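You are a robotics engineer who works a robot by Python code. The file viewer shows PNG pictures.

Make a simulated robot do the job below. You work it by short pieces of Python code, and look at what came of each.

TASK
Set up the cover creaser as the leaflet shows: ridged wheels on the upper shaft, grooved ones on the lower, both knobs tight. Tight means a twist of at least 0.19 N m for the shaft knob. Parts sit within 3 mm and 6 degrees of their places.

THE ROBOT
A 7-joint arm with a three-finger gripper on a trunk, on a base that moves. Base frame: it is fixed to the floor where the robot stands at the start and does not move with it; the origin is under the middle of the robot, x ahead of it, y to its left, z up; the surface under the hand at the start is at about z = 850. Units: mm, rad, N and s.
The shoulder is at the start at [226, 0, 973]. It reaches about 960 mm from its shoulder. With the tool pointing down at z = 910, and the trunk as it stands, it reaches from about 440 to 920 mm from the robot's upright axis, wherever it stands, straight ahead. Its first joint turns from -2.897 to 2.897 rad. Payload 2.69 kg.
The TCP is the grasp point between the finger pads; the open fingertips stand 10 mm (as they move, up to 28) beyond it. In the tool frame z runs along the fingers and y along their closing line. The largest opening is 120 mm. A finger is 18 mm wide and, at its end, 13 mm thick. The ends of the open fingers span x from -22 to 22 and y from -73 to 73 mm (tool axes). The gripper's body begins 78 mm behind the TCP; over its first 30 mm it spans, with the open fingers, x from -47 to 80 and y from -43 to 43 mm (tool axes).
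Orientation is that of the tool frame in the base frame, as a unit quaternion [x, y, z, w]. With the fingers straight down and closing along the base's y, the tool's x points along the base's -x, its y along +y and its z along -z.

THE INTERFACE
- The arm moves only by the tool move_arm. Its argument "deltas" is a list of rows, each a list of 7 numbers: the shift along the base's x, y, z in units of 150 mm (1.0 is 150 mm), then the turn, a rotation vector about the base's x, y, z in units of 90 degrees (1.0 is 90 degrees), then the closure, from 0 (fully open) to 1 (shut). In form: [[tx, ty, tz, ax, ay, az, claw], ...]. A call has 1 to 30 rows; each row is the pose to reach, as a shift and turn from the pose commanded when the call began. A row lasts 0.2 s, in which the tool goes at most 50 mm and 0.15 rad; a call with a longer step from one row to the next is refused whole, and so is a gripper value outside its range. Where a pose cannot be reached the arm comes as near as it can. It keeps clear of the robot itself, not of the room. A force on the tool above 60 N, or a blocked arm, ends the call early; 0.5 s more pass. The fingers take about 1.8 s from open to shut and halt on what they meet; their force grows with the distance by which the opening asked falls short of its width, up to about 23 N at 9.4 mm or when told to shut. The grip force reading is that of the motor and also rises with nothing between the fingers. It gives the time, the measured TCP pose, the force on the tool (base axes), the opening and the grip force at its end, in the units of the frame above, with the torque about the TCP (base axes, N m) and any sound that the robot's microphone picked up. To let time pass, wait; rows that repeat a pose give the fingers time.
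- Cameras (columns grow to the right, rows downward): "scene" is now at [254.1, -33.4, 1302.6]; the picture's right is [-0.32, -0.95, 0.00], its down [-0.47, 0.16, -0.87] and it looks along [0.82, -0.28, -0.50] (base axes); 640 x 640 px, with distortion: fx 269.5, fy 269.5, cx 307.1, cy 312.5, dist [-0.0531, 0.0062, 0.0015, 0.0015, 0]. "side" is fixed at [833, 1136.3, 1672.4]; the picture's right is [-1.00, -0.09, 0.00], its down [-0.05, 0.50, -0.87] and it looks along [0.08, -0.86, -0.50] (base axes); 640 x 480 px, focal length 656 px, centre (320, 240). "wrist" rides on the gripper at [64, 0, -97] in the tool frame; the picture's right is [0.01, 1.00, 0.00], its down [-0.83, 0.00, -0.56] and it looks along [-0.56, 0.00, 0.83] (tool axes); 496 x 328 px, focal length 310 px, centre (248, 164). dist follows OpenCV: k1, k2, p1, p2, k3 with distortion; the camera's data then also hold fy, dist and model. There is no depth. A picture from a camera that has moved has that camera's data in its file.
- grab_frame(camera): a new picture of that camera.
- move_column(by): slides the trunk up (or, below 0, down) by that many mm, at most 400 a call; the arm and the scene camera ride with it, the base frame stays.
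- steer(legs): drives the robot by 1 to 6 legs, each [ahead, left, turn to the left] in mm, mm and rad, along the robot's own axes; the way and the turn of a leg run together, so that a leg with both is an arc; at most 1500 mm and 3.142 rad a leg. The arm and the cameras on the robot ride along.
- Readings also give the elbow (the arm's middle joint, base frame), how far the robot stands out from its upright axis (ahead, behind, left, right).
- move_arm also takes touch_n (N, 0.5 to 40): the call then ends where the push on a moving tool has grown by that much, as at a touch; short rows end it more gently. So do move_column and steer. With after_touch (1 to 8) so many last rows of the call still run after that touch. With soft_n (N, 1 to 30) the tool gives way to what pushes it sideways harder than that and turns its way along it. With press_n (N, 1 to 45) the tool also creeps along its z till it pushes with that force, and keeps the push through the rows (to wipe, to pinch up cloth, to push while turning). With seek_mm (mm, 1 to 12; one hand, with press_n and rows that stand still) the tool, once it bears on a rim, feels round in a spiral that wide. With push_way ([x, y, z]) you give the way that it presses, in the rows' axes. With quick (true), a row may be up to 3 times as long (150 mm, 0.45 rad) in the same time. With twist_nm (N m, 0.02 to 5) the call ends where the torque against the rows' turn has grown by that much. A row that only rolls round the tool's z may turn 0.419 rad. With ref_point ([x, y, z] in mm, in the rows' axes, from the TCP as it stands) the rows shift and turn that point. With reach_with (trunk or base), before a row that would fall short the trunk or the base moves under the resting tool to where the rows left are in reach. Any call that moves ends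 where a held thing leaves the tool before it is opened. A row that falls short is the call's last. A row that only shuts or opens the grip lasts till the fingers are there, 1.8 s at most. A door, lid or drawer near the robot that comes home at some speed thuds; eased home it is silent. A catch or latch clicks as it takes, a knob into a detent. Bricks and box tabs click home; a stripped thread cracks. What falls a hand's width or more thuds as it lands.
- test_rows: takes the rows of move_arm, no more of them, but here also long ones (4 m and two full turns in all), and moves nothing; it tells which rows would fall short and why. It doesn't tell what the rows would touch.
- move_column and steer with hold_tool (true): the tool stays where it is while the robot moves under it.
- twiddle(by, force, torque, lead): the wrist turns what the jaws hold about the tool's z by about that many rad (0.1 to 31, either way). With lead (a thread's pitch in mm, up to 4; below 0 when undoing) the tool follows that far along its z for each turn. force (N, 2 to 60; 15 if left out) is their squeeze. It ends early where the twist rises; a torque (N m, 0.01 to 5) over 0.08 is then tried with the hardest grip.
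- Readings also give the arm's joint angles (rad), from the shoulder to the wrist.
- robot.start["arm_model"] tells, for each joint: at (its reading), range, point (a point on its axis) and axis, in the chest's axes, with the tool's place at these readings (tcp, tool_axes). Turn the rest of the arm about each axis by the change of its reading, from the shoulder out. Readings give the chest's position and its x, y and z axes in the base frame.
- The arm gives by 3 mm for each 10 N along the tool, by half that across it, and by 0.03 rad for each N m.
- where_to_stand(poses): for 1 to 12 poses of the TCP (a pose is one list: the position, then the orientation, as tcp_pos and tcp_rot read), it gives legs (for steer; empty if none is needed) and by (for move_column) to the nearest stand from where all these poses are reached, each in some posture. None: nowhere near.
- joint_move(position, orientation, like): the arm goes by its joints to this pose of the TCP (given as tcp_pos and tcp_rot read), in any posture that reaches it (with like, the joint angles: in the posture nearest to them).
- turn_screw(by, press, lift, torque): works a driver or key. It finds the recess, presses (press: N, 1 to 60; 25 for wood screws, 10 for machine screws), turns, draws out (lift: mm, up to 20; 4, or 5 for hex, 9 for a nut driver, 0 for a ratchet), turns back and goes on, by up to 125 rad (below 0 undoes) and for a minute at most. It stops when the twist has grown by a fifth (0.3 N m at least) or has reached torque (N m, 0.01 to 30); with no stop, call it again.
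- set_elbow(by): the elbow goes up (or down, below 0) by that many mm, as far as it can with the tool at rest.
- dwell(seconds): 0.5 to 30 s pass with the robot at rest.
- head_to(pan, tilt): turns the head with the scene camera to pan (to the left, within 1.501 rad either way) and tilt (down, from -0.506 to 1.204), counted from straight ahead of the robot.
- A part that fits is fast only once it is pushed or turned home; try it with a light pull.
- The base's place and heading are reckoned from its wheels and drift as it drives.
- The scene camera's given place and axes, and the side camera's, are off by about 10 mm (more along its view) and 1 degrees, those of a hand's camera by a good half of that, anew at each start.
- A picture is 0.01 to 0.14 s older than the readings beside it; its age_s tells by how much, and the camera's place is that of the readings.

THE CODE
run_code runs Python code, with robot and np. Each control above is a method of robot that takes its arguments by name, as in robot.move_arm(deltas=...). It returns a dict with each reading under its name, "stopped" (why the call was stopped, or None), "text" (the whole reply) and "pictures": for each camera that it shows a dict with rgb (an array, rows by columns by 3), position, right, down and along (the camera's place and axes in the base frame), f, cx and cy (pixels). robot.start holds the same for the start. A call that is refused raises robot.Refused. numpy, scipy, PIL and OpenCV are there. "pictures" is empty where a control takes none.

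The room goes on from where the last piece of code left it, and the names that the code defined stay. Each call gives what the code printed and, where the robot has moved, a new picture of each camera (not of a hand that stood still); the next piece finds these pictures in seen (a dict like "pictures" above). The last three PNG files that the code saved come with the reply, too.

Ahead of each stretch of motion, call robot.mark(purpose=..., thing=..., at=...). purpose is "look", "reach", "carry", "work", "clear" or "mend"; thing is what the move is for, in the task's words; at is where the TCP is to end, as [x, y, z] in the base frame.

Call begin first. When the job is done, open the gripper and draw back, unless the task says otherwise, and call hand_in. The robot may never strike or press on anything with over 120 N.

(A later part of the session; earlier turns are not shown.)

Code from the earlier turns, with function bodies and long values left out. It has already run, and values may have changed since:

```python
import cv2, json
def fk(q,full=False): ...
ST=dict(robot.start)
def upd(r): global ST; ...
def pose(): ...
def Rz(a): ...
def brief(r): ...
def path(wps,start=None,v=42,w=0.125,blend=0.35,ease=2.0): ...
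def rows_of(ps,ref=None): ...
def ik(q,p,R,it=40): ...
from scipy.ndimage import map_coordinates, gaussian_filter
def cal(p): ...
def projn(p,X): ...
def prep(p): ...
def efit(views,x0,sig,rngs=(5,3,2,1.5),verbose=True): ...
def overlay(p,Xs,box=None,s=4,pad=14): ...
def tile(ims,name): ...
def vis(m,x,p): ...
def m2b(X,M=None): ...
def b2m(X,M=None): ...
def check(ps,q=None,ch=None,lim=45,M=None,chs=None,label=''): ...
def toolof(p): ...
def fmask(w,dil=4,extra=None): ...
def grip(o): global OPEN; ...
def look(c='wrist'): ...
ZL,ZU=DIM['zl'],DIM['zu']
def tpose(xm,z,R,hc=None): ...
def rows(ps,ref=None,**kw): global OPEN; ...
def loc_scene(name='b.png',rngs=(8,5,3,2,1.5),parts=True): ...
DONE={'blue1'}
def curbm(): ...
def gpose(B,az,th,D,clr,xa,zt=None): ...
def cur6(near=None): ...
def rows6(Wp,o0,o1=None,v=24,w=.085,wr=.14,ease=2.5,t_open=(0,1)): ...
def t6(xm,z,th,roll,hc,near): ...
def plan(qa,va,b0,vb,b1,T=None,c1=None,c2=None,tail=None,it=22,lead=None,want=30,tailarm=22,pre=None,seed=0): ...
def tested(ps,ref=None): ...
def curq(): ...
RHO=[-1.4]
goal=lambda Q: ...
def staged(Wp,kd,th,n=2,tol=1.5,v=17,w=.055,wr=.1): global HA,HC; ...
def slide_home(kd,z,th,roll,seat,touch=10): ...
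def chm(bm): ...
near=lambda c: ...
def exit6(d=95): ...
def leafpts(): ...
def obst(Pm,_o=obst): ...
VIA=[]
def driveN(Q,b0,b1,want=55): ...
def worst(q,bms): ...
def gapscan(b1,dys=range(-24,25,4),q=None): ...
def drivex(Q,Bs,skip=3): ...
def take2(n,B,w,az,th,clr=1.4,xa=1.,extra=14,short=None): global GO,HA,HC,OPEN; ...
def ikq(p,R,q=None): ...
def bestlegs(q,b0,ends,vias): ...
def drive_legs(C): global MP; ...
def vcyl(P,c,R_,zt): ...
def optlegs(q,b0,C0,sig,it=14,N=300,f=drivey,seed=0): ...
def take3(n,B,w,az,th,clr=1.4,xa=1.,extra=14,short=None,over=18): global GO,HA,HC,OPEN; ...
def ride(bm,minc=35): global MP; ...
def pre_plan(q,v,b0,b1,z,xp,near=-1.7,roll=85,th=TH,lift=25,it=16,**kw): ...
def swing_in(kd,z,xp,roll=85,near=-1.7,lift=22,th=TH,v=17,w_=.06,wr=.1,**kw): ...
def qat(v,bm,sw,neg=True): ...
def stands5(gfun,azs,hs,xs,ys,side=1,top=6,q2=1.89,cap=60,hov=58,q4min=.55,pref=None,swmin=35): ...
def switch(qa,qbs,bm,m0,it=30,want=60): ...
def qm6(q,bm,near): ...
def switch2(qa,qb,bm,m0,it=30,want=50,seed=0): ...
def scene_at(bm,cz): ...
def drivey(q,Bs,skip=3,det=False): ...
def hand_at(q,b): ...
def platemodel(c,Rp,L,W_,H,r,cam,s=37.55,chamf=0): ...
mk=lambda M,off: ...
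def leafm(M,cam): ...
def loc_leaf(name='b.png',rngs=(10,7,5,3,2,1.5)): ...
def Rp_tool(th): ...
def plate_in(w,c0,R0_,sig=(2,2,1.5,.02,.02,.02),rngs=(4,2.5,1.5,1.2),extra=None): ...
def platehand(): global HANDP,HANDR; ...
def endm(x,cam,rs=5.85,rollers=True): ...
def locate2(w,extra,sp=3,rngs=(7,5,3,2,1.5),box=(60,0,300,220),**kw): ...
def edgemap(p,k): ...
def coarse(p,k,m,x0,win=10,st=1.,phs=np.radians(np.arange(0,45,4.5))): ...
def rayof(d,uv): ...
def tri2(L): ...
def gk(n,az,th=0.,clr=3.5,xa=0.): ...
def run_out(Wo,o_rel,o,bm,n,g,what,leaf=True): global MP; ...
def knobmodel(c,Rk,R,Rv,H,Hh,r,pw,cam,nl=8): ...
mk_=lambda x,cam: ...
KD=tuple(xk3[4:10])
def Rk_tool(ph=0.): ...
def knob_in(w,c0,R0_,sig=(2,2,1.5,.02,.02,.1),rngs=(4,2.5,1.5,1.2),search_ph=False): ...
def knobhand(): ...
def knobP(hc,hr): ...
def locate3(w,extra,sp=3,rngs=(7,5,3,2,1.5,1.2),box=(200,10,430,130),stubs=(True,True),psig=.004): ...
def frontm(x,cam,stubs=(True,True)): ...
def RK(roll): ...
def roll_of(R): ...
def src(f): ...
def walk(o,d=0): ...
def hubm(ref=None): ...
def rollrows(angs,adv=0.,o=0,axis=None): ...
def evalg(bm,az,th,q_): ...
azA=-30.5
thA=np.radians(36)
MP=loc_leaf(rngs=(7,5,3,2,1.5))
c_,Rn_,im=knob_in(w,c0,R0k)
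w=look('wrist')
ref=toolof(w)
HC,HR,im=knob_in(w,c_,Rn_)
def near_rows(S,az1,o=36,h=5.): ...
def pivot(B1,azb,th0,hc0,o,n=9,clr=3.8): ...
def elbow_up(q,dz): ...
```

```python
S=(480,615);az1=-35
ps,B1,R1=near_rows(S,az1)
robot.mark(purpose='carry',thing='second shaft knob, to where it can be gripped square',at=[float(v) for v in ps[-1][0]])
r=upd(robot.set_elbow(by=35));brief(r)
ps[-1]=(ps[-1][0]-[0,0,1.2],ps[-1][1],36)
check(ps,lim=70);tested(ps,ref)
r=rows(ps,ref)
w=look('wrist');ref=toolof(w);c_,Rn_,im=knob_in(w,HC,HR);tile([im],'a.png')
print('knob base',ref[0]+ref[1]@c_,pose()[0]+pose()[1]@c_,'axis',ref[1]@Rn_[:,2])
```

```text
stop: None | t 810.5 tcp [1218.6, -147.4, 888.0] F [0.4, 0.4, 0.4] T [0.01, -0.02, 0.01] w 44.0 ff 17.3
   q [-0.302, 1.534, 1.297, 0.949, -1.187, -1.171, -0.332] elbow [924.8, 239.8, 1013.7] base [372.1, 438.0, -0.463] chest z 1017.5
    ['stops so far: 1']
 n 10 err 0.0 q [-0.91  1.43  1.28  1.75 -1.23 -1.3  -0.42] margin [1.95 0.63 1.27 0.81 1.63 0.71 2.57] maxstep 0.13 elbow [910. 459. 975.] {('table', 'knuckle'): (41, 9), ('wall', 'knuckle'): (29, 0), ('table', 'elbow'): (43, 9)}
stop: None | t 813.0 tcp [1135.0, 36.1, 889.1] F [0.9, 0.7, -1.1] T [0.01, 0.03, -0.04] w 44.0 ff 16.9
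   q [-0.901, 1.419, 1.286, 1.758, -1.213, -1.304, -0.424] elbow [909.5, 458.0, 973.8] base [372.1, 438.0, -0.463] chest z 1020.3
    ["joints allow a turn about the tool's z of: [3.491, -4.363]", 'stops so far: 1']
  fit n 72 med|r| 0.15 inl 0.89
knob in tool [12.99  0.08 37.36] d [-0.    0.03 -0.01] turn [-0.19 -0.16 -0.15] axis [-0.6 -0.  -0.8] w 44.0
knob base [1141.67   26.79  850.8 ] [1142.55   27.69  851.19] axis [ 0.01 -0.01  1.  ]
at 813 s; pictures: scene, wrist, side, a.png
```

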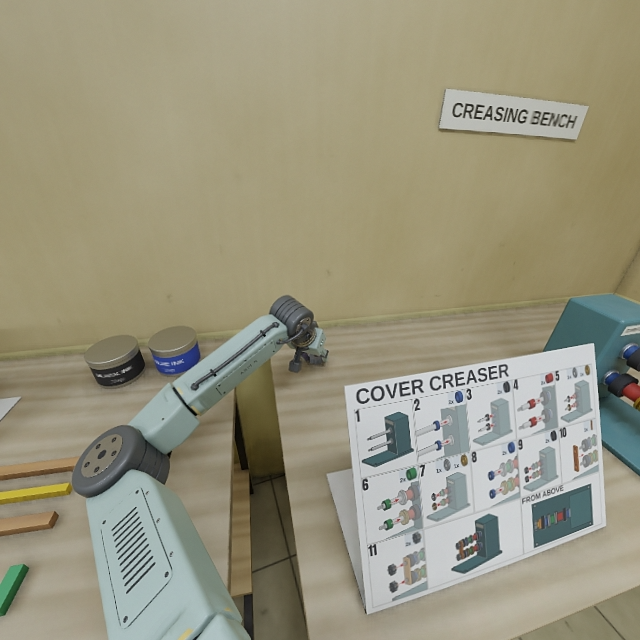

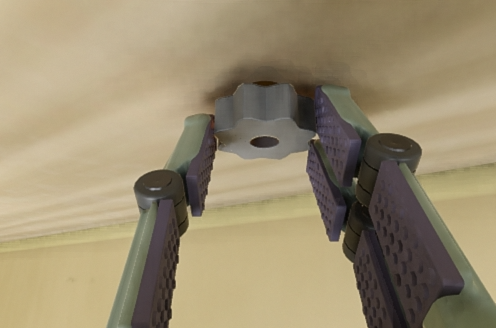

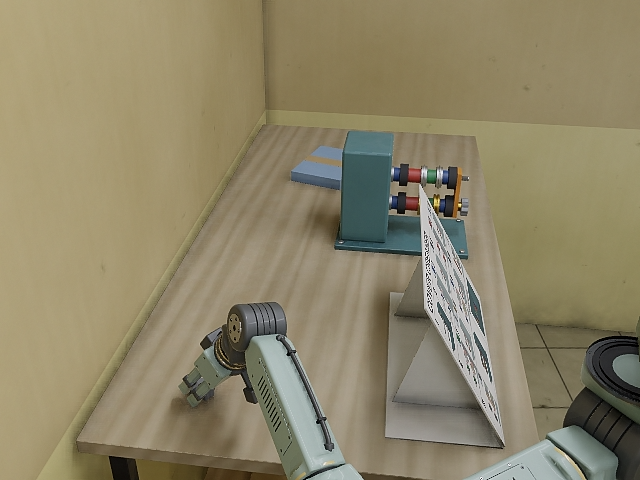

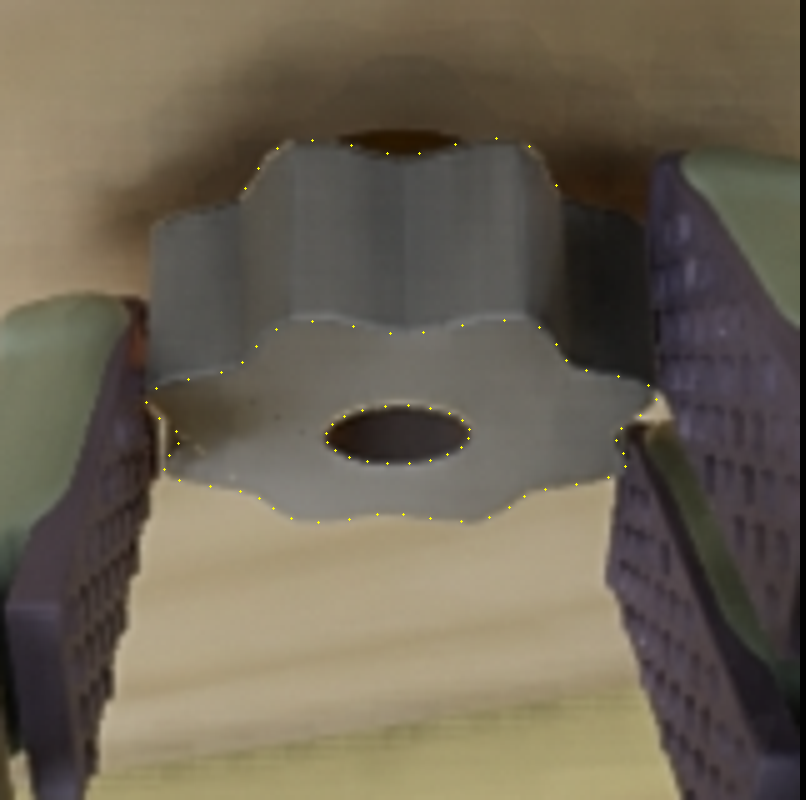

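```python
B1=ref[0]+ref[1]@c_;B1[2]=850.5;Rk_=ref[1]@Rn_;ph=np.arctan2(Rk_[1,0],Rk_[0,0]);print('lobes',np.degrees(ph-MP[2])%45)
az2=-57.5;n=9;pv=[(*ref,57)]
for u in (1-np.cos(np.linspace(0,np.pi,n+1)[1:]))/2:
    gp,gR=gpose(B1,np.radians(az1+(az2-az1)*u)+MP[2],thA*(1-u),44,3.+.8*u+1.5*np.sin(np.pi*u),5.5*(1-u),B1[2]);pv.append((gp,gR,57))
check(pv,lim=70);tested(pv,ref)
robot.mark(purpose='reach',thing='second shaft knob, square grip',at=[float(v) for v in gp])
r=rows(pv,ref)
c0=gR.T@(B1-gp);R0k=gR.T@Rz(ph)
w=look('wrist');ref=toolof(w);c_,Rn_,im=knob_in(w,c0,R0k);tile([im],'a.png');print('want',c0)
```

```text
lobes 33.181992584024684
 n 10 err 0.0 q [-0.5   1.64  1.39  1.08 -1.54 -1.76  0.2 ] margin [1.95 0.53 1.18 0.81 1.32 0.25 2.58] maxstep 0.12 elbow [ 933.  315. 1050.] {('table', 'elbow'): (43, 0), ('table', 'knuckle'): (40, 0)}
stop: None | t 815.5 tcp [1142.2, 27.2, 883.3] F [-0.2, 0.2, 0.5] T [0.02, 0.02, 0.06] w 57.0 ff 0.0
   q [-0.496, 1.637, 1.382, 1.072, -1.543, -1.765, 0.201] elbow [932.7, 314.4, 1049.2] base [372.1, 438.1, -0.463] chest z 1018.3
    ["joints allow a turn about the tool's z of: [2.793, -3.142]", 'stops so far: 1']
  fit n 84 med|r| 0.14 inl 0.96
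knob in tool [-0.35  0.23 32.56] d [-0.35  0.23  1.06] turn [-0.48  0.01  0.22] axis [-0.   -0.01 -1.  ] w 57.0
want [ 0.   0.  31.5]
at 816 s; pictures: scene, wrist, side, a.png
```

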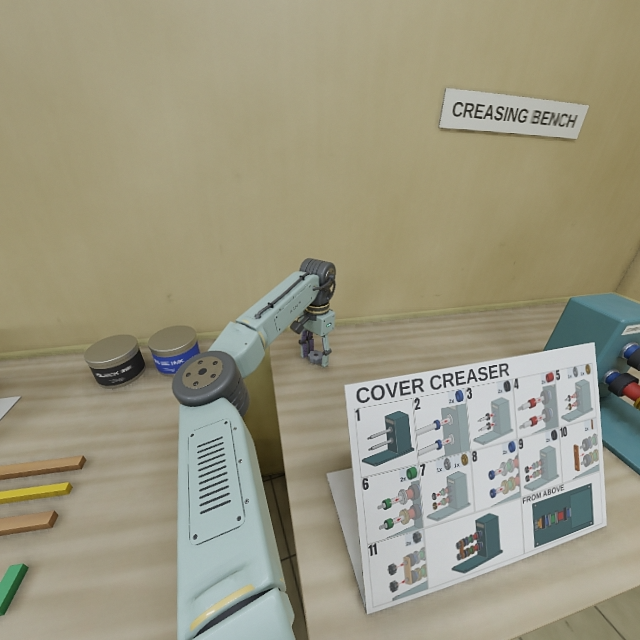

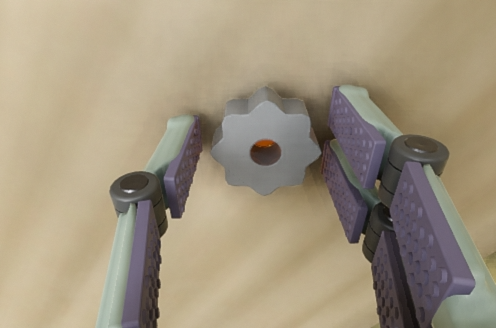

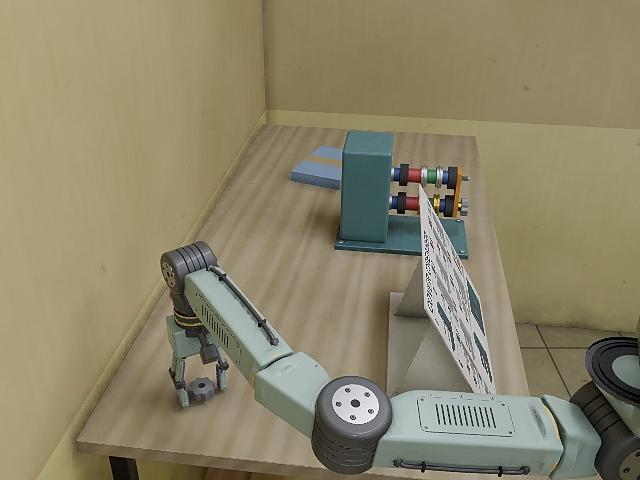

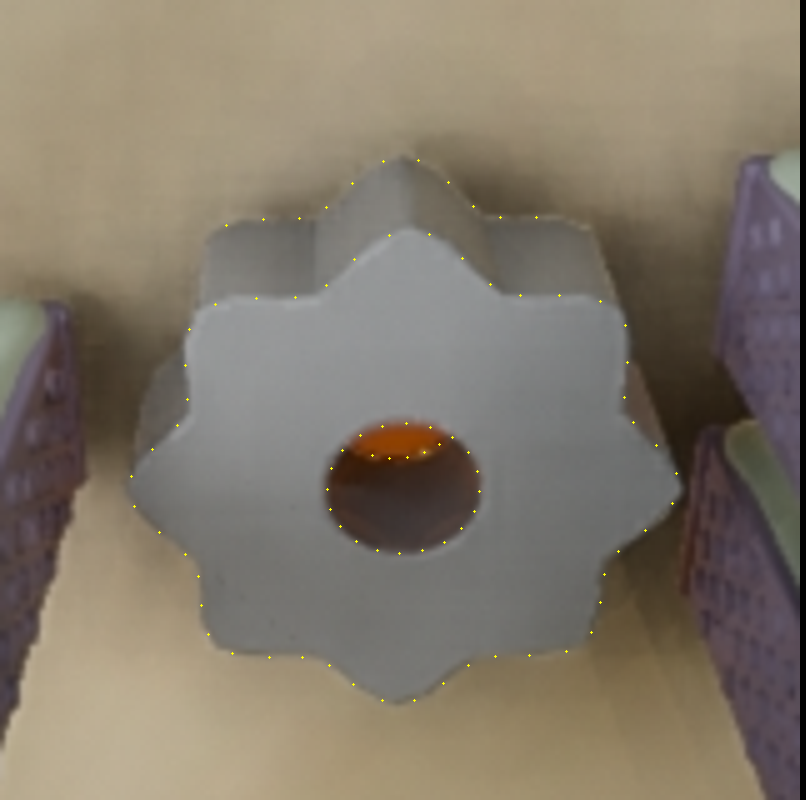

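```python
gp=ref[0]+ref[1]@(c_-[0,0,31.6])
r=rows([(gp,ref[1],51),(gp,ref[1],0)],ref)
w=look('wrist');ref=toolof(w);HC,HR,im=knob_in(w,np.array([0,0,31.7]),Rn_);tile([im],'a.png')
DONE.add('knobA');knobhand()
RHO[0]=cur6(1.0)[5];va=cur6(RHO[0]);print(va,curbm())
lead=va.copy();lead[2]+=30
bmU=(-880,215,-.12)
VIA[:]=[(-850,800,-.18)]
vb=t6(-50,ZU,0,np.radians(-85),HC,1.5);tail=np.array([t6(x_,ZU,0,np.radians(rr),HC,1.5+np.radians(rr+85)) for x_,rr in((-20,-85),(10,-85),(10,-40),(11,5),(11,50),(11,95))])
Wi,qs=plan(curq(),va,curbm(),vb,bmU,T=np.array([400,760,935,-.3,-.3,1.2]),lead=lead,tail=tail,it=24)
```

```text
stop: None | t 816.7 tcp [1142.1, 27.2, 882.2] F [0.3, 0.1, 0.8] T [-0.02, -0.01, 0.01] w 43.0 ff 22.3
   q [-0.497, 1.635, 1.382, 1.075, -1.541, -1.763, 0.199] elbow [933.5, 314.2, 1049.4] base [372.1, 438.1, -0.463] chest z 1018.3
    ["joints allow a turn about the tool's z of: [2.793, -3.142]", 'stops so far: 1']
  fit n 72 med|r| 0.16 inl 0.97
knob in tool [-0.47 -0.01 31.69] d [-0.47 -0.01 -0.01] turn [-0.07 -0.17 -0.07] axis [ 0.   -0.01 -1.  ] w 43.0
[480.74 615.84 882.2   -0.    -0.     1.  ] [-364.27  834.25   -0.23]
plan cost 4.60
   {'arm': 57.27, 'hand': -5.4, 'short': 4.61, 'mg': 0.11, 'self': 62.15, 'len': 225.05, 'step': 0.33}
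   {'drive': 57.27}
   {'arm': 206.49, 'hand': 38.87, 'short': 0.0, 'mg': 0.27, 'self': 72.93, 'len': 243.87, 'step': 0.13}
   {'arm': 168.95, 'hand': -21.5, 'short': 0.0, 'mg': 0.09, 'self': 53.2, 'len': 62.15, 'step': 0.56}
   q [-1.2   1.43  0.99  1.73 -1.61 -1.39  2.41] [-0.5   0.79  1.04  2.2   0.39 -1.43  0.88] [-0.65  1.9   1.79  2.01 -0.17 -1.41  2.9 ]
   ctrl [[481, 616, 912, -0.0, -0.0, 1.0], [448, 684, 963, -0.1, -0.3, 1.9], [443, 778, 1019, -0.6, -0.5, 3.1]]
   ctrl [[-71, 162, 1021, -0.6, -1.4, 3.2], [-82, 0, 1019, 0.0, -1.6, 1.7]]
at 817 s; pictures: scene, wrist, side, a.png
```

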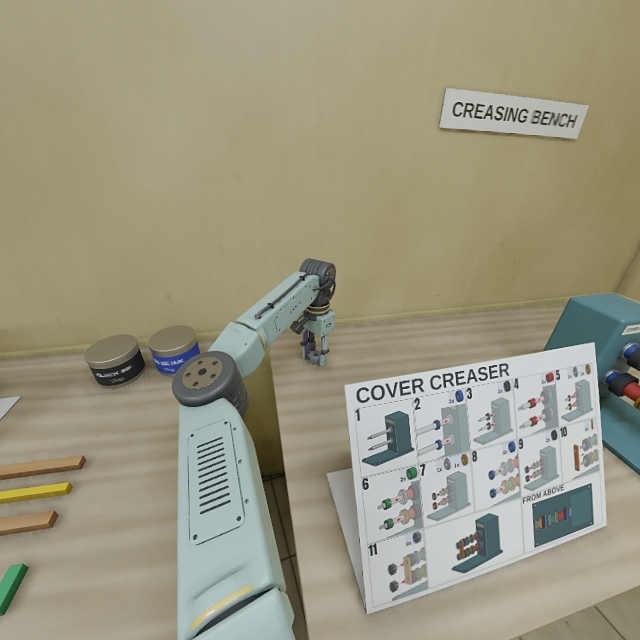

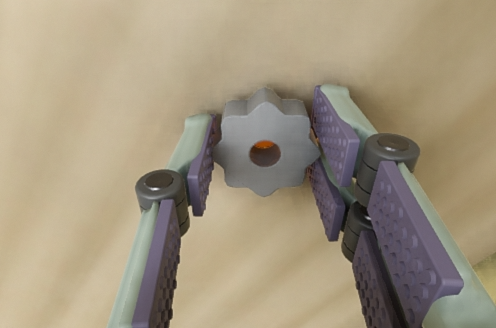

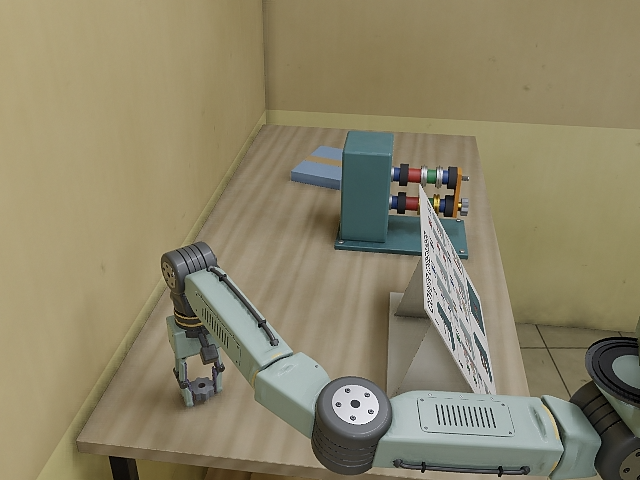

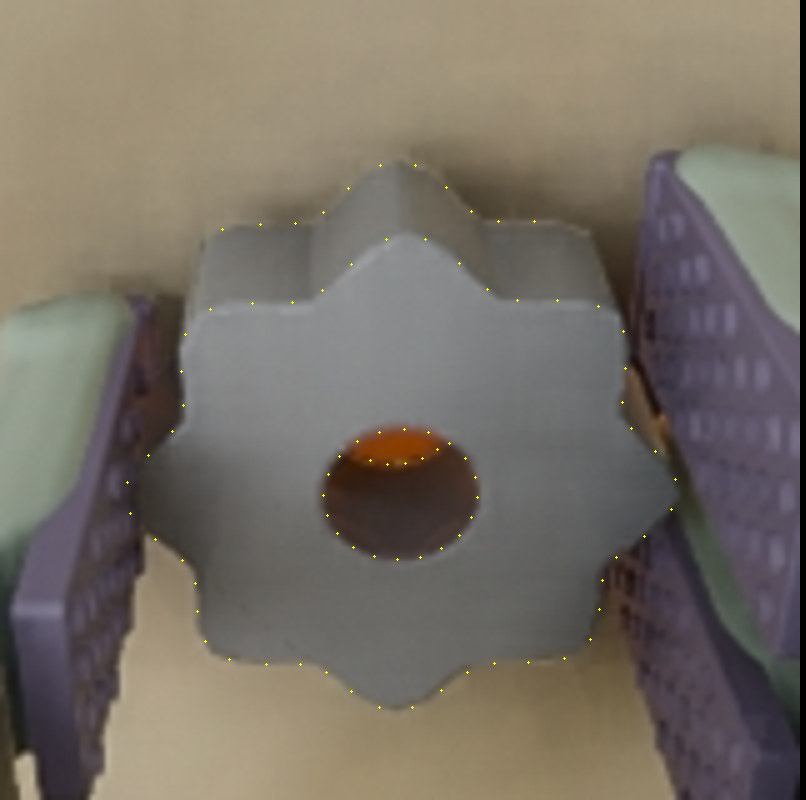

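```python
VIA[:]=[]
def tv(p,az,th,rho):
    h=np.radians(az);return np.r_[p,np.radians(th)*np.sin(h),-np.radians(th)*np.cos(h),rho]
cand={}
for nm,T in dict(a=tv([440,715,925],-60,15,1.15),b=tv([400,715,930],-60,15,1.15),c=tv([440,715,950],-55,25,1.2),d=tv([470,715,940],-50,20,1.2)).items():
    Wp=np.array([va,lead,T]);ps=rows6(Wp,0,0,v=26,w=.09);q1=check(ps,lim=75,label=nm)
    C=optlegs(q1,curbm(),[[-660,830,-.18],[-870,800,-.14]],[[60,30,.04],[30,40,.04]],it=8,N=120,f=lambda q,C:drivey(q,np.concatenate([C,np.repeat(np.array(bmU)[None,None],len(C),0)],1)))
    C=np.r_[C,[bmU]];print(C.round(2).tolist(),{k:v.round() for k,v in drivey(q1,C[None],det=True).items() if v<100},hand_at(q1,bmU));cand[nm]=(ps,q1,C,T)
```

```text
a n 8 err 0.1 q [-0.93  1.56  1.22  1.52 -1.6  -1.67  0.33] margin [1.94 0.51 1.19 1.04 1.26 0.24 2.67] maxstep 0.10 elbow [ 909.  466. 1028.] {('table', 'knuckle'): (50, 0)}
[[-364.27, 834.25, -0.23], [-777.17, 878.64, -0.22], [-1013.83, 775.6, -0.23], [-880.0, 215.0, -0.12]] {'baseplate': array([88.]), 'leaflet': array([42.]), 'leafbase': array([50.])} [-70. 184. 925.]
b n 8 err 0.1 q [-1.    1.55  1.19  1.68 -1.63 -1.69  0.24] margin [1.86 0.52 1.19 0.89 1.24 0.24 2.77] maxstep 0.13 elbow [ 898.  490. 1024.] {('table', 'knuckle'): (51, 0)}
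[[-364.27, 834.25, -0.23], [-648.24, 858.03, -0.21], [-853.01, 865.54, -0.21], [-880.0, 215.0, -0.12]] {'leaflet': array([48.]), 'leafbase': array([59.])} [-110.  180.  930.]
c n 8 err 0.0 q [-1.01  1.52  1.14  1.62 -1.6  -1.57  0.37] margin [1.86 0.52 1.19 0.95 1.27 0.24 2.63] maxstep 0.12 elbow [ 897.  494. 1015.] {('table', 'knuckle'): (51, 0)}
[[-364.27, 834.25, -0.23], [-661.3, 851.06, -0.21], [-927.85, 876.13, -0.21], [-880.0, 215.0, -0.12]] {'baseplate': array([98.]), 'leaflet': array([45.]), 'leafbase': array([66.])} [-70. 184. 950.]
d n 8 err 0.1 q [-0.92  1.57  1.2   1.47 -1.57 -1.59  0.42] margin [1.95 0.51 1.19 1.04 1.29 0.24 2.58] maxstep 0.09 elbow [ 910.  463. 1032.] {('table', 'knuckle'): (50, 0)}
[[-364.27, 834.25, -0.23], [-797.7, 855.85, -0.22], [-1026.48, 807.63, -0.25], [-880.0, 215.0, -0.12]] {'baseplate': array([87.]), 'leaflet': array([24.]), 'leafbase': array([51.])} [-41. 187. 940.]
at 817 s; pictures: none, as the robot has not moved
```

```python
T=tv([380,715,928],-60,15,1.15);ps=rows6(np.array([va,lead,T]),0,0,v=24,w=.09);q1=check(ps,lim=75)
C=np.array([curbm(),(-640,872,-.21),(-860,860,-.2),bmU]);print({k:v.round() for k,v in drivey(q1,C[None],det=True).items() if v<120})
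tested(ps)
robot.mark(purpose='carry',thing='second shaft knob to the upper shaft',at=[float(v) for v in tpose(-50,ZU,RK(np.radians(-85)))])
r=rows(ps);RHO[0]=1.15
w=look('wrist');c_,Rn_,im=knob_in(w,HC,HR);tile([im],'a.png')
print({k:v.round() for k,v in drivey(curq(),C[None],det=True).items() if v<120})
```

```text
n 9 err 0.1 q [-1.03  1.54  1.19  1.76 -1.63 -1.69  0.19] margin [1.83 0.52 1.19 0.81 1.23 0.24 2.8 ] maxstep 0.12 elbow [ 893.  502. 1019.] {('table', 'knuckle'): (51, 0)}
{'baseplate': array([119.]), 'leaflet': array([63.]), 'leafbase': array([71.])}
stop: None | t 819.1 tcp [1067.7, 146.7, 926.7] F [0.4, -0.3, -0.1] T [0.03, 0.0, -0.02] w 43.0 ff 22.1
   q [-1.026, 1.552, 1.182, 1.749, -1.651, -1.696, 0.194] elbow [894.1, 502.3, 1019.8] base [372.1, 438.0, -0.463] chest z 1011.5
    ["joints allow a turn about the tool's z of: [2.793, -3.142]", 'stops so far: 1']
  fit n 73 med|r| 0.18 inl 0.96
knob in tool [-0.84  0.07 31.86] d [-0.36  0.08  0.17] turn [-0.23 -0.84 -0.07] axis [ 0.02 -0.01 -1.  ] w 43.0
{'baseplate': array([117.]), 'leaflet': array([60.]), 'leafbase': array([69.])}
at 819 s; pictures: scene, wrist, side, a.png
```

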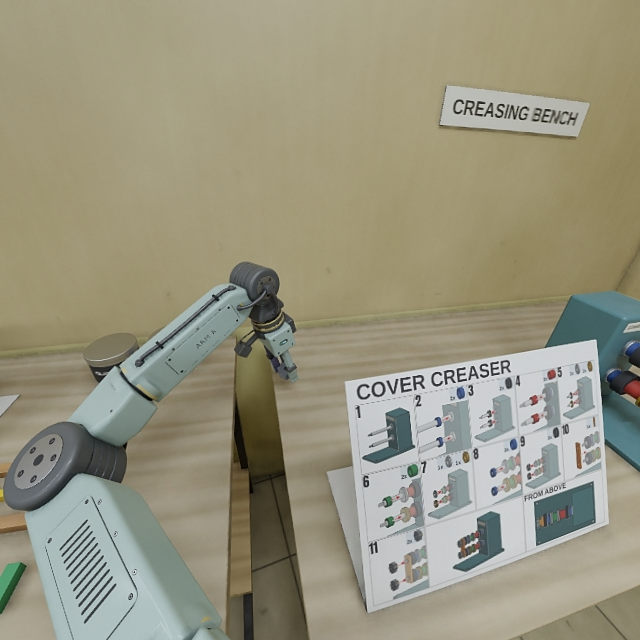

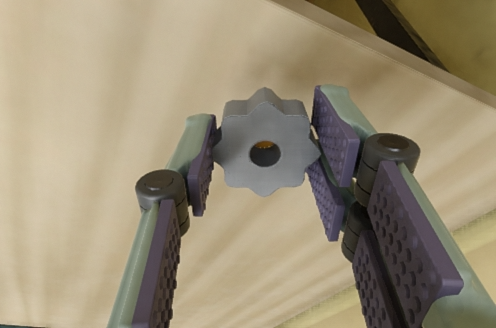

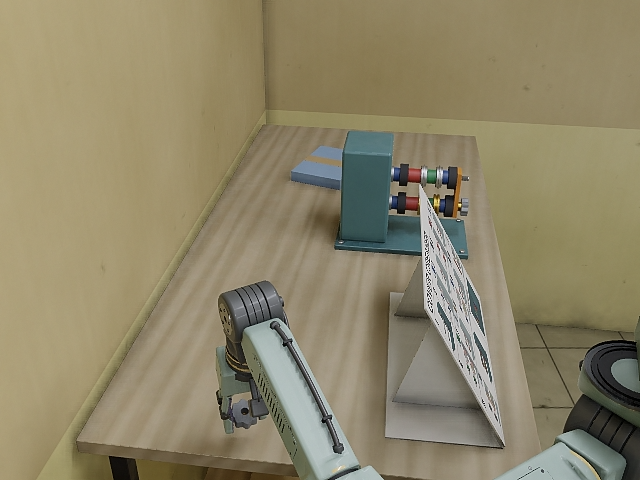

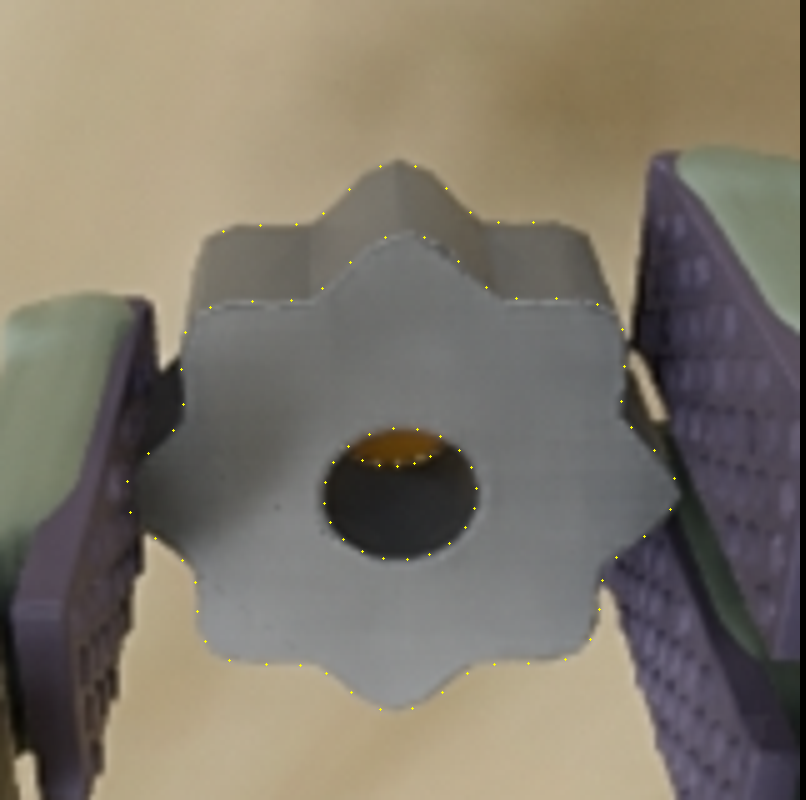

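```python
r=upd(robot.dwell(seconds=1.0));w=look('wrist');c2,R2,im=knob_in(w,c_,Rn_)
assert np.linalg.norm(c2-c_)<.6 and abs(ST['width']-43)<.5
drive_legs(C)
MP_guess=MP.copy()
MP=loc_scene(rngs=(12,8,5,3,2,1.5));print('stand',curbm())
w=look('wrist');c2,R2,im=knob_in(w,HC,HR);tile([im],'a.png')
```

```text
fit n 73 med|r| 0.18 inl 0.96
knob in tool [-0.85  0.06 31.87] d [-0.02 -0.    0.01] turn [ 0.01 -0.05  0.03] axis [ 0.02 -0.01 -1.  ] w 43.0
legs [[-277.377, -22.738, 0.016], [-212.951, -56.534, 0.01], [83.038, -640.119, 0.08]]
stop: None | t 828.5 tcp [445.2, -267.4, 928.8] F [-0.3, 0.8, -0.4] T [-0.04, 0.01, 0.01] w 43.0 ff 22.6
   q [-1.026, 1.552, 1.183, 1.751, -1.651, -1.695, 0.194] elbow [241.6, 69.2, 1020.4] base [-273.7, -40.2, -0.371] chest z 1011.5
    ['stops so far: 1']
  fit n 78 med|r| 0.15 inl 1.00
scene: machine [ 523.909 -457.442   -0.262] change [-6.172  0.951 -0.025]
Traceback (most recent call last):
  File "code323", line 5, in <module>
    MP=loc_scene(rngs=(12,8,5,3,2,1.5));print('stand',curbm())
  File "code32", line 13, in loc_scene
    Xs=[vis(tm,x,pg)]+[m2b([v for n,v in PM.items() if not n.startswith(('tip','bolt')) and n not in DONE],x)]
                       ~~~^^^^^^^^^^^^^^^^^^^^^^^^^^^^^^^^^^^^^^^^^^^^^^^^^^^^^^^^^^^^^^^^^^^^^^^^^^^^^^^^^^^
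  File "code12", line 5, in m2b
    M=MP if M is None else M;return np.array(X,float)@Rz(M[2]).T+[M[0],M[1],0]
                                    ~~~~~~~~~~~~~~~~~^~~~~~~~~~~
ValueError: matmul: Input operand 1 has a mismatch in its core dimension 0, with gufunc signature (n?,k),(k,m?)->(n?,m?) (size 3 is different from 0)
at 828 s; pictures: scene, wrist, side
```

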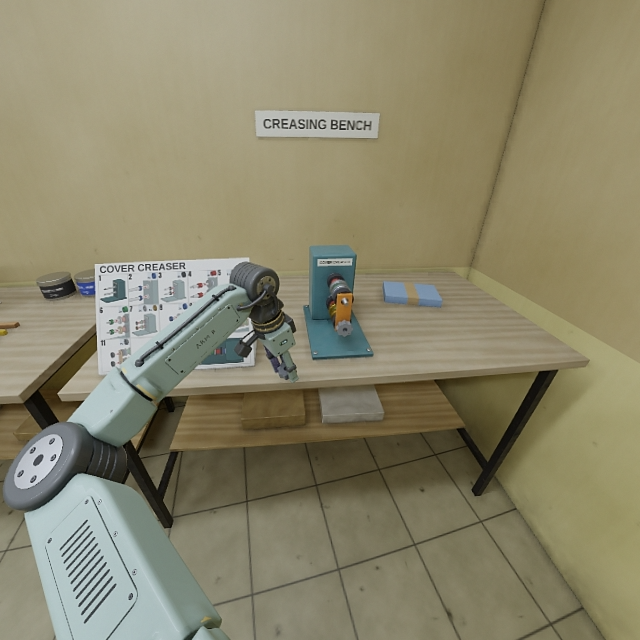

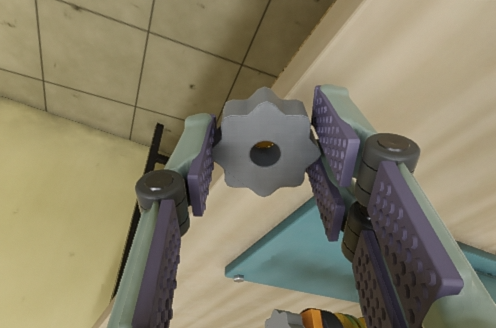

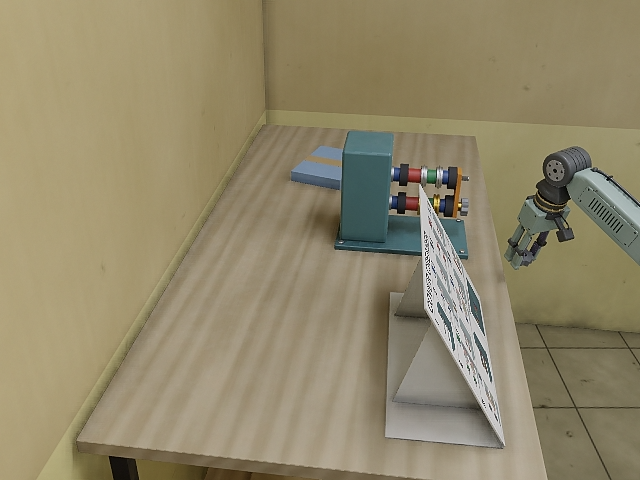

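```python
DONE.discard('knobA');MP=np.array([523.909,-457.442,-.262]);MP=loc_scene(rngs=(4,3,2,1.5));DONE.add('knobA');print('stand',curbm())
w=look('wrist');c2,R2,im=knob_in(w,HC,HR);tile([im],'a.png')
HCs=[HC,c_,c2];print(np.array(HCs))
va=cur6(1.2);print(va)
HC=np.array([-.35,0,31.7]);
vb=t6(-48,ZU,0,np.radians(-85),HC,1.5);tail=np.array([t6(x_,ZU,0,np.radians(-85),HC,1.5) for x_ in(-35,-20)])
Wi,qs=plan(curq(),va,curbm(),vb,curbm(),tail=tail,it=20)
ps=rows6(Wi[0],0,0,v=26,w=.09);q1=check(ps,lim=75);print(robot.test_rows(deltas=rows_of(ps))['text'])
```

```text
fit n 78 med|r| 0.14 inl 1.00
scene: machine [ 523.961 -457.257   -0.263] change [ 0.052  0.185 -0.001]
stand [-878.728  195.031   -0.108]
  fit n 71 med|r| 0.14 inl 0.97
knob in tool [-0.43 -0.22 31.78] d [ 0.05 -0.21  0.08] turn [ 0.55 -0.11  0.16] axis [ 0.01  0.   -1.  ] w 43.0
[[-0.47 -0.01 31.69]
 [-0.84  0.07 31.86]
 [-0.43 -0.22 31.78]]
[-125.47  162.81  928.8    -0.21   -0.15    1.04]
plan cost 1.28
   {'arm': 224.37, 'hand': 37.5, 'short': 0.0, 'mg': 0.22, 'self': 54.39, 'len': 194.09, 'step': 0.09}
   {'arm': 202.67, 'hand': 9.5, 'short': 0.0, 'mg': 0.22, 'self': 59.59, 'len': 28.0, 'step': 0.05}
   q [-0.75  1.77  1.65  2.22 -0.11 -1.56 -0.1 ] [-0.74  1.77  1.66  2.14 -0.11 -1.49 -0.09]
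   ctrl [[-105, 102, 961, -0.1, -0.6, 1.3], [-89, 48, 991, -0.0, -1.1, 1.5], [-80, 0, 1019, 0.0, -1.6, 1.7]]
 n 19 err 0.1 q [-0.76  1.78  1.65  2.24 -0.12 -1.57 -0.1 ] margin [1.83 0.38 0.92 0.31 1.22 0.32 2.81] maxstep 0.11 elbow [ 276.  -23. 1083.] {}
every row is in reach
at 828 s; pictures: scene, wrist, side, b.png, a.png
```

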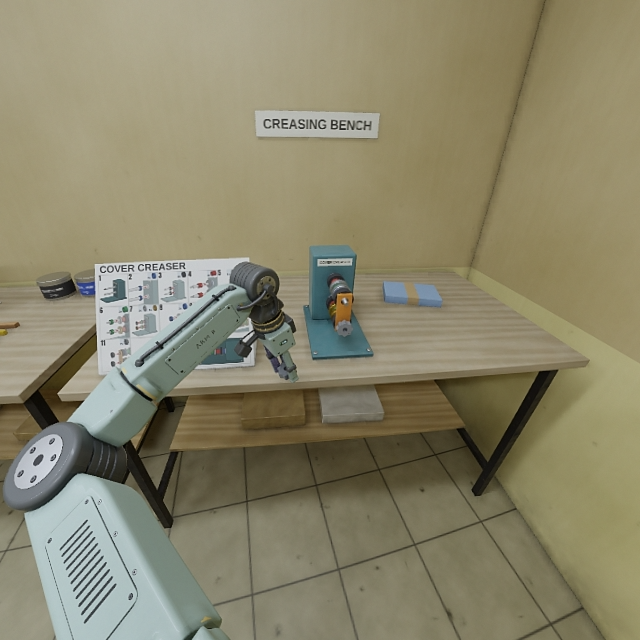

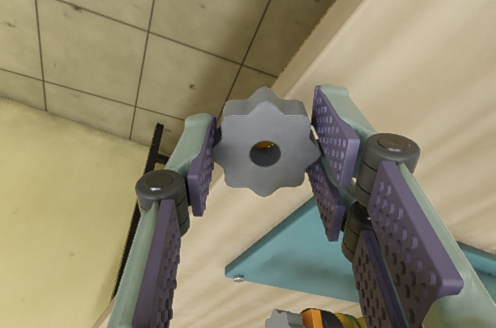

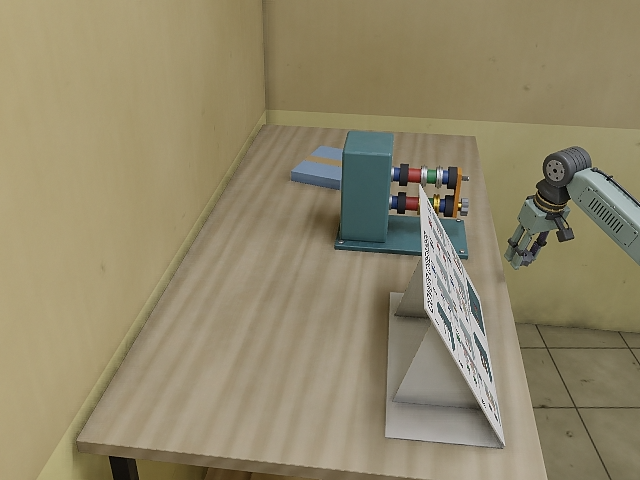

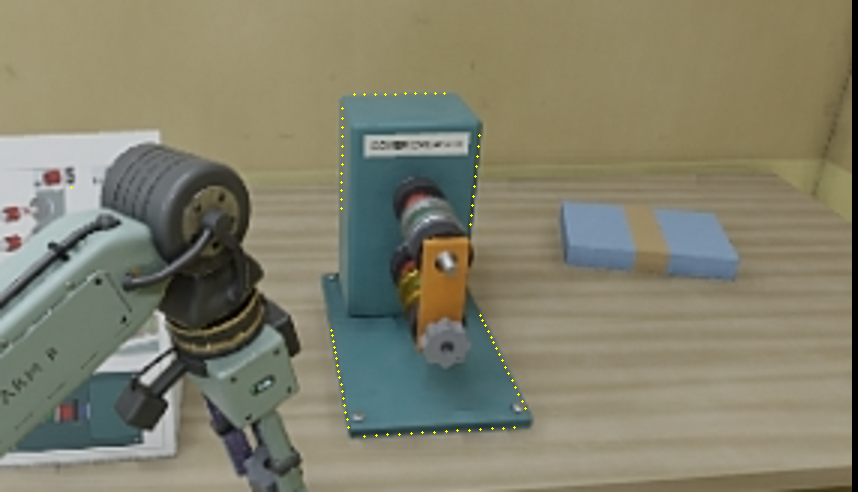

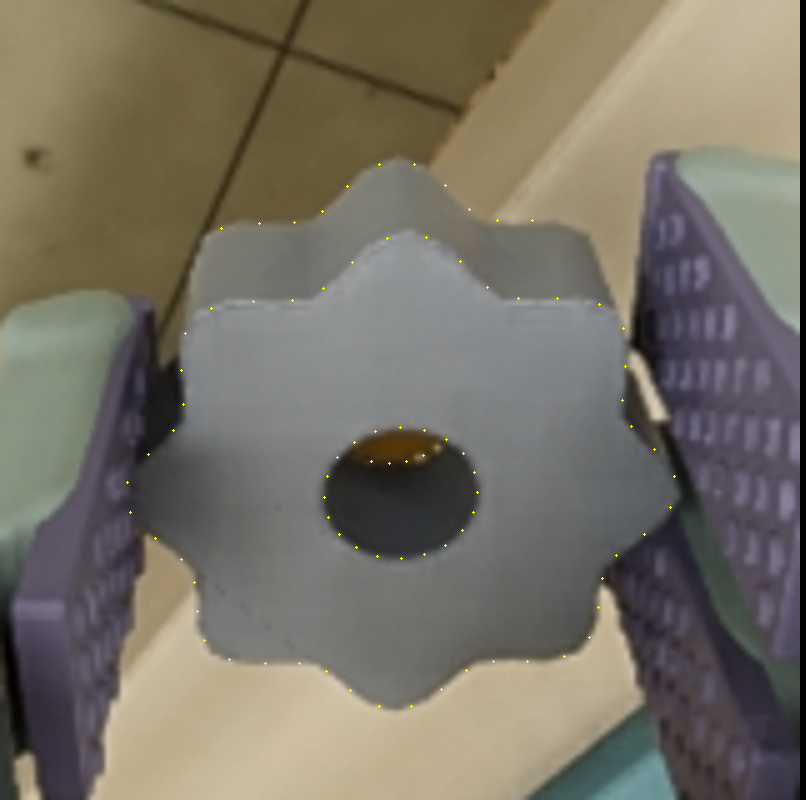

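```python
r=rows(ps);RHO[0]=vb[5]
w=look('wrist');ref=toolof(w);c2,R2,im=knob_in(w,HC,HR);tile([im],'b.png')
M1,dz1=locate3(w,knobP(HC,HR),sp=5,stubs=(False,True),box=(60,0,340,150),psig=.005)
print('hub by picture',b2m(ref[0]+ref[1]@HC,M1)-[0,0,ZU+dz1],'axis',Rz(-M1[2])@ref[1]@HR[:,2])
```

```text
stop: None | t 832.6 tcp [447.0, -436.4, 1016.7] F [1.1, 0.2, -0.5] T [-0.01, 0.01, 0.01] w 43.0 ff 22.6
   q [-0.759, 1.763, 1.642, 2.236, -0.105, -1.564, -0.091] elbow [278.4, -25.9, 1077.8] base [-273.8, -40.4, -0.371] chest z 1012.2
    ["joints allow a turn about the tool's z of: [3.491, -4.363]", 'stops so far: 1']
  fit n 72 med|r| 0.23 inl 0.88
knob in tool [-0.05 -0.31 31.72] d [ 0.3  -0.31  0.02] turn [1.2  1.27 1.02] axis [-0.02  0.01 -1.  ] w 43.0
  fit n 45 med|r| 0.13 inl 0.80
machine [ 521.305 -458.607   -0.263    0.498] change [-2.655 -1.35   0.001] plate [-0.014 -0.013  0.004 -0.001 -0.002]
hub by picture [-45.441   2.148  -1.548] axis [-1.     0.006 -0.011]
at 833 s; pictures: scene, wrist, side, b.png, a.png
```

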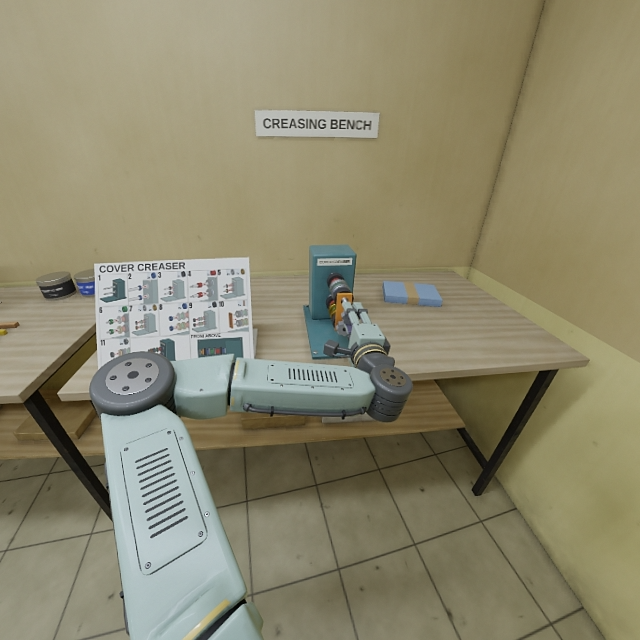

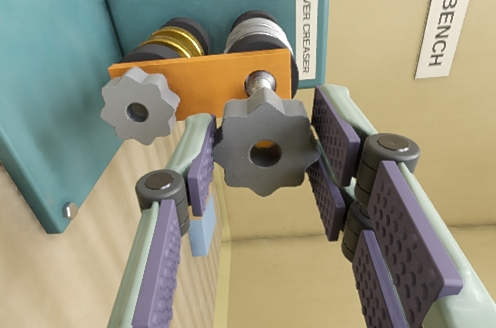

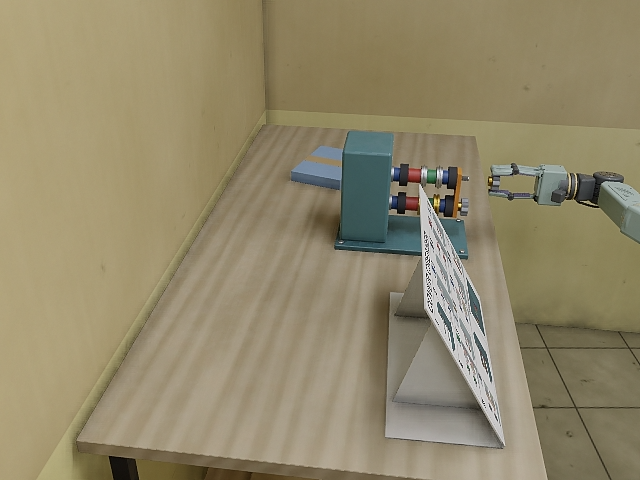

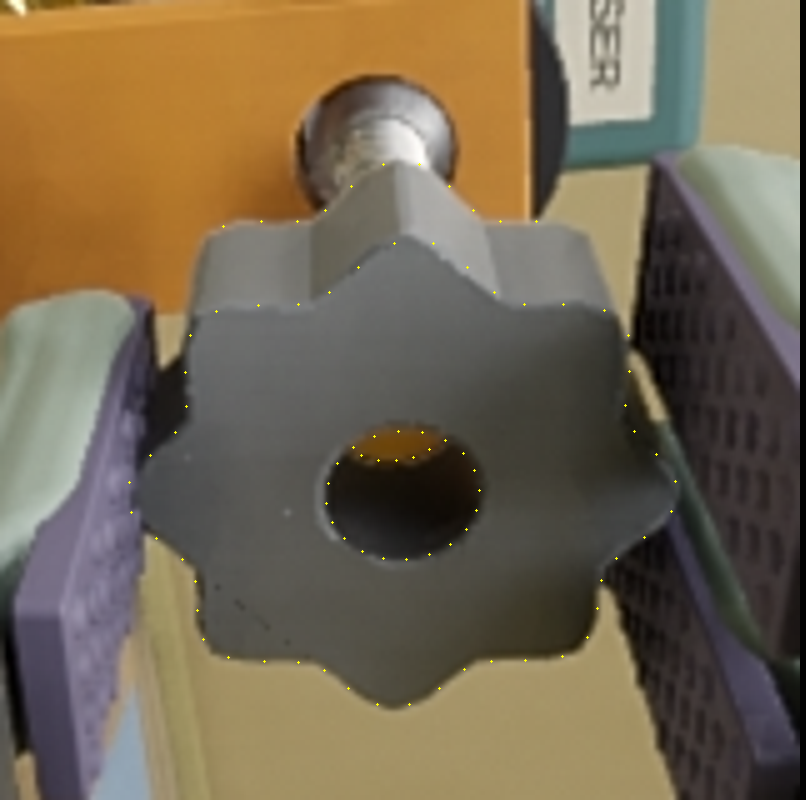

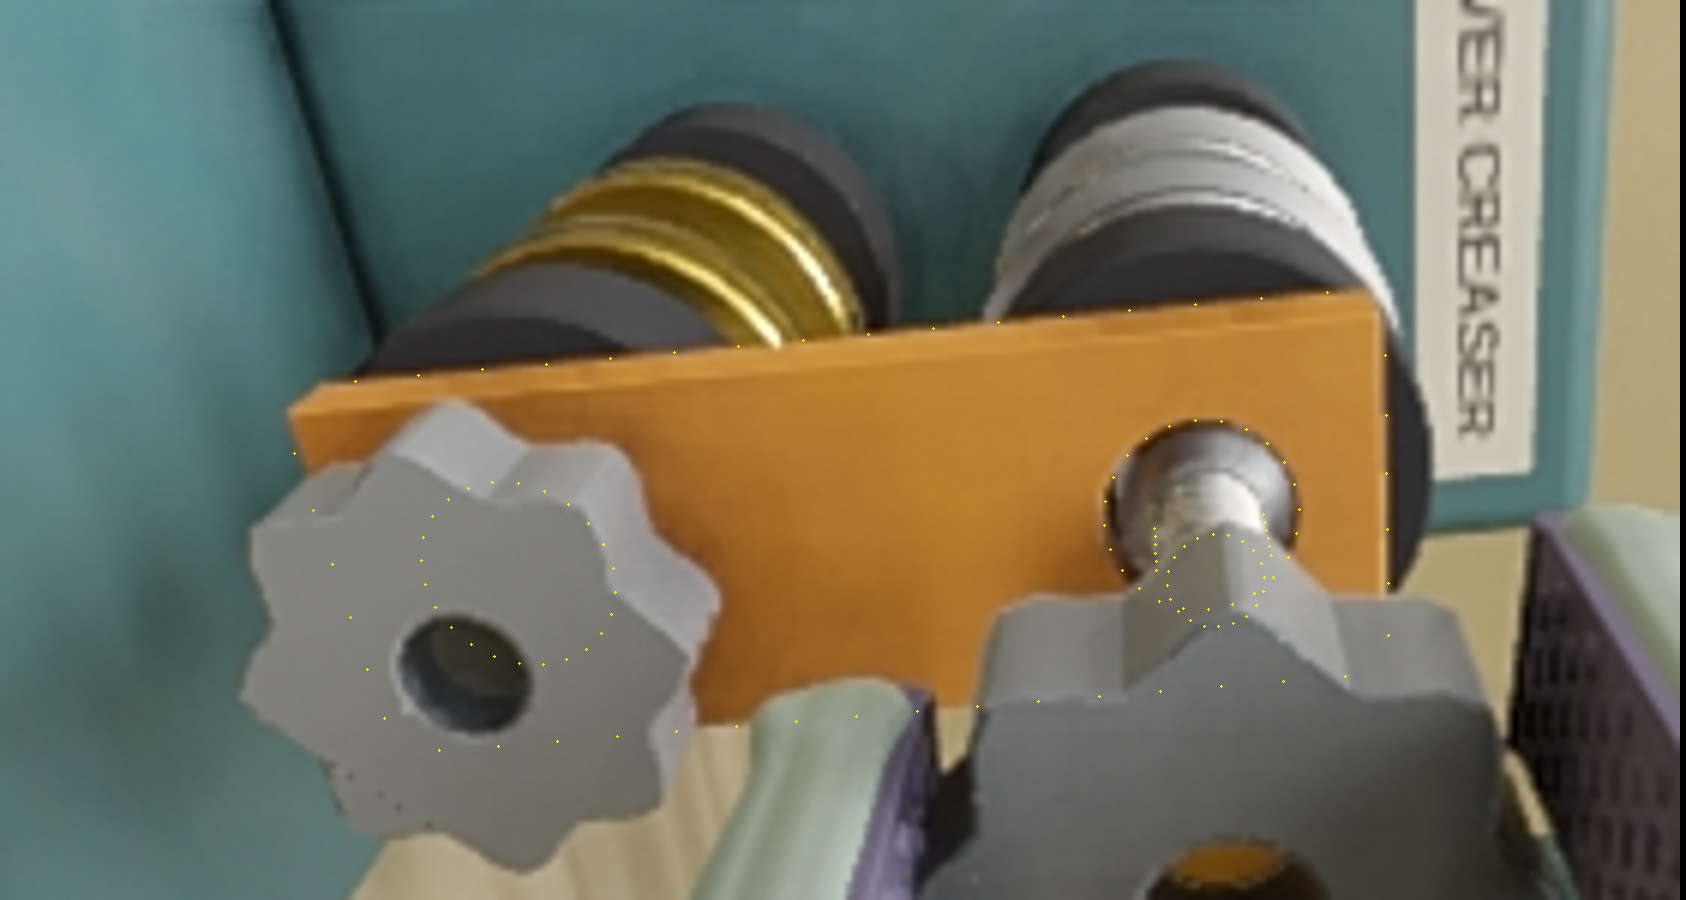

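```python
def lowknob(x,cam,xh,ph,z=ZL):
    Rk=Rz(x[2])@np.array([[0,0,-1.],[0,1,0],[1,0,0]])@Rz(ph)
    return knobmodel(m2b([xh,0,z+x[3]],x[:3]),Rk,*KD,cam)
def locate4(w,M0,dz0,held=True,rngs=(3,2,1.5,1.2),box=(60,0,340,150)):
    p=prep(cal(w));k0=fmask(w['width'],3,knobP(HC,HR) if held else None);k1=k0.copy()
    x0_=np.r_[M0,dz0,.3,.45,0,0,0,18.3,0]
    G=edgemap(p,k0);x0_[10]=max((map_coordinates(G,projn(p,vis(lambda x,c:lowknob(x,c,18.3,a_),x0_,p))[:,::-1].T,order=1).mean(),a_) for a_ in np.radians(np.arange(0,45,1.5)))[1]
    uv=projn(p,lowknob(x0_,p['position'],18.3,x0_[10])[0]);m_=np.zeros(k0.shape,np.uint8);cv2.fillConvexPoly(m_,cv2.convexHull(uv.round().astype(np.int32)),1);k1|=cv2.dilate(m_,np.ones((7,7),np.uint8))>0
    m1=lambda x,c:frontm(x,c,(False,True));m2=lambda x,c:lowknob(x,c,x[9],x[10])
    x,_=efit([(p,m1,k1),(p,m2,k0)],x0_,[3,3,.004,1.5,.25,.25,.25,.005,.005,1.,.1],rngs);np.set_printoptions(precision=3);print('machine',x[:4],'plate',x[4:9],'lower hub x',x[9],'phase',np.degrees(x[10]))
    tile([overlay(p,[vis(m1,x,p),vis(m2,x,p)],box=box,s=6)],'a.png');return x[:3],x[3],x
M2,dz2,xx=locate4(w,M1,dz1)
print('hub by picture',b2m(ref[0]+ref[1]@HC,M2)-[0,0,ZU+dz2],'axis',Rz(-M2[2])@ref[1]@HR[:,2])
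w2=look('wrist');M3,dz3,xx=locate4(w2,M1,dz1);print('hub by picture',b2m(ref[0]+ref[1]@HC,M3)-[0,0,ZU+dz3])
```

```text
fit n 110 med|r| 0.18 inl 0.79
machine [ 521.652 -460.092   -0.258    0.433] plate [ 0.377  0.921  0.106 -0.    -0.001] lower hub x 17.142060036679194 phase 0.08573794126797624
hub by picture [-46.144   3.722  -1.483] axis [-1.     0.011 -0.011]
  fit n 111 med|r| 0.18 inl 0.77
machine [ 521.657 -460.094   -0.257    0.427] plate [ 0.377  0.919  0.109 -0.    -0.001] lower hub x 17.145995894019798 phase 0.08351284090336136
hub by picture [-46.148   3.728  -1.478]
at 833 s; pictures: a.png
```

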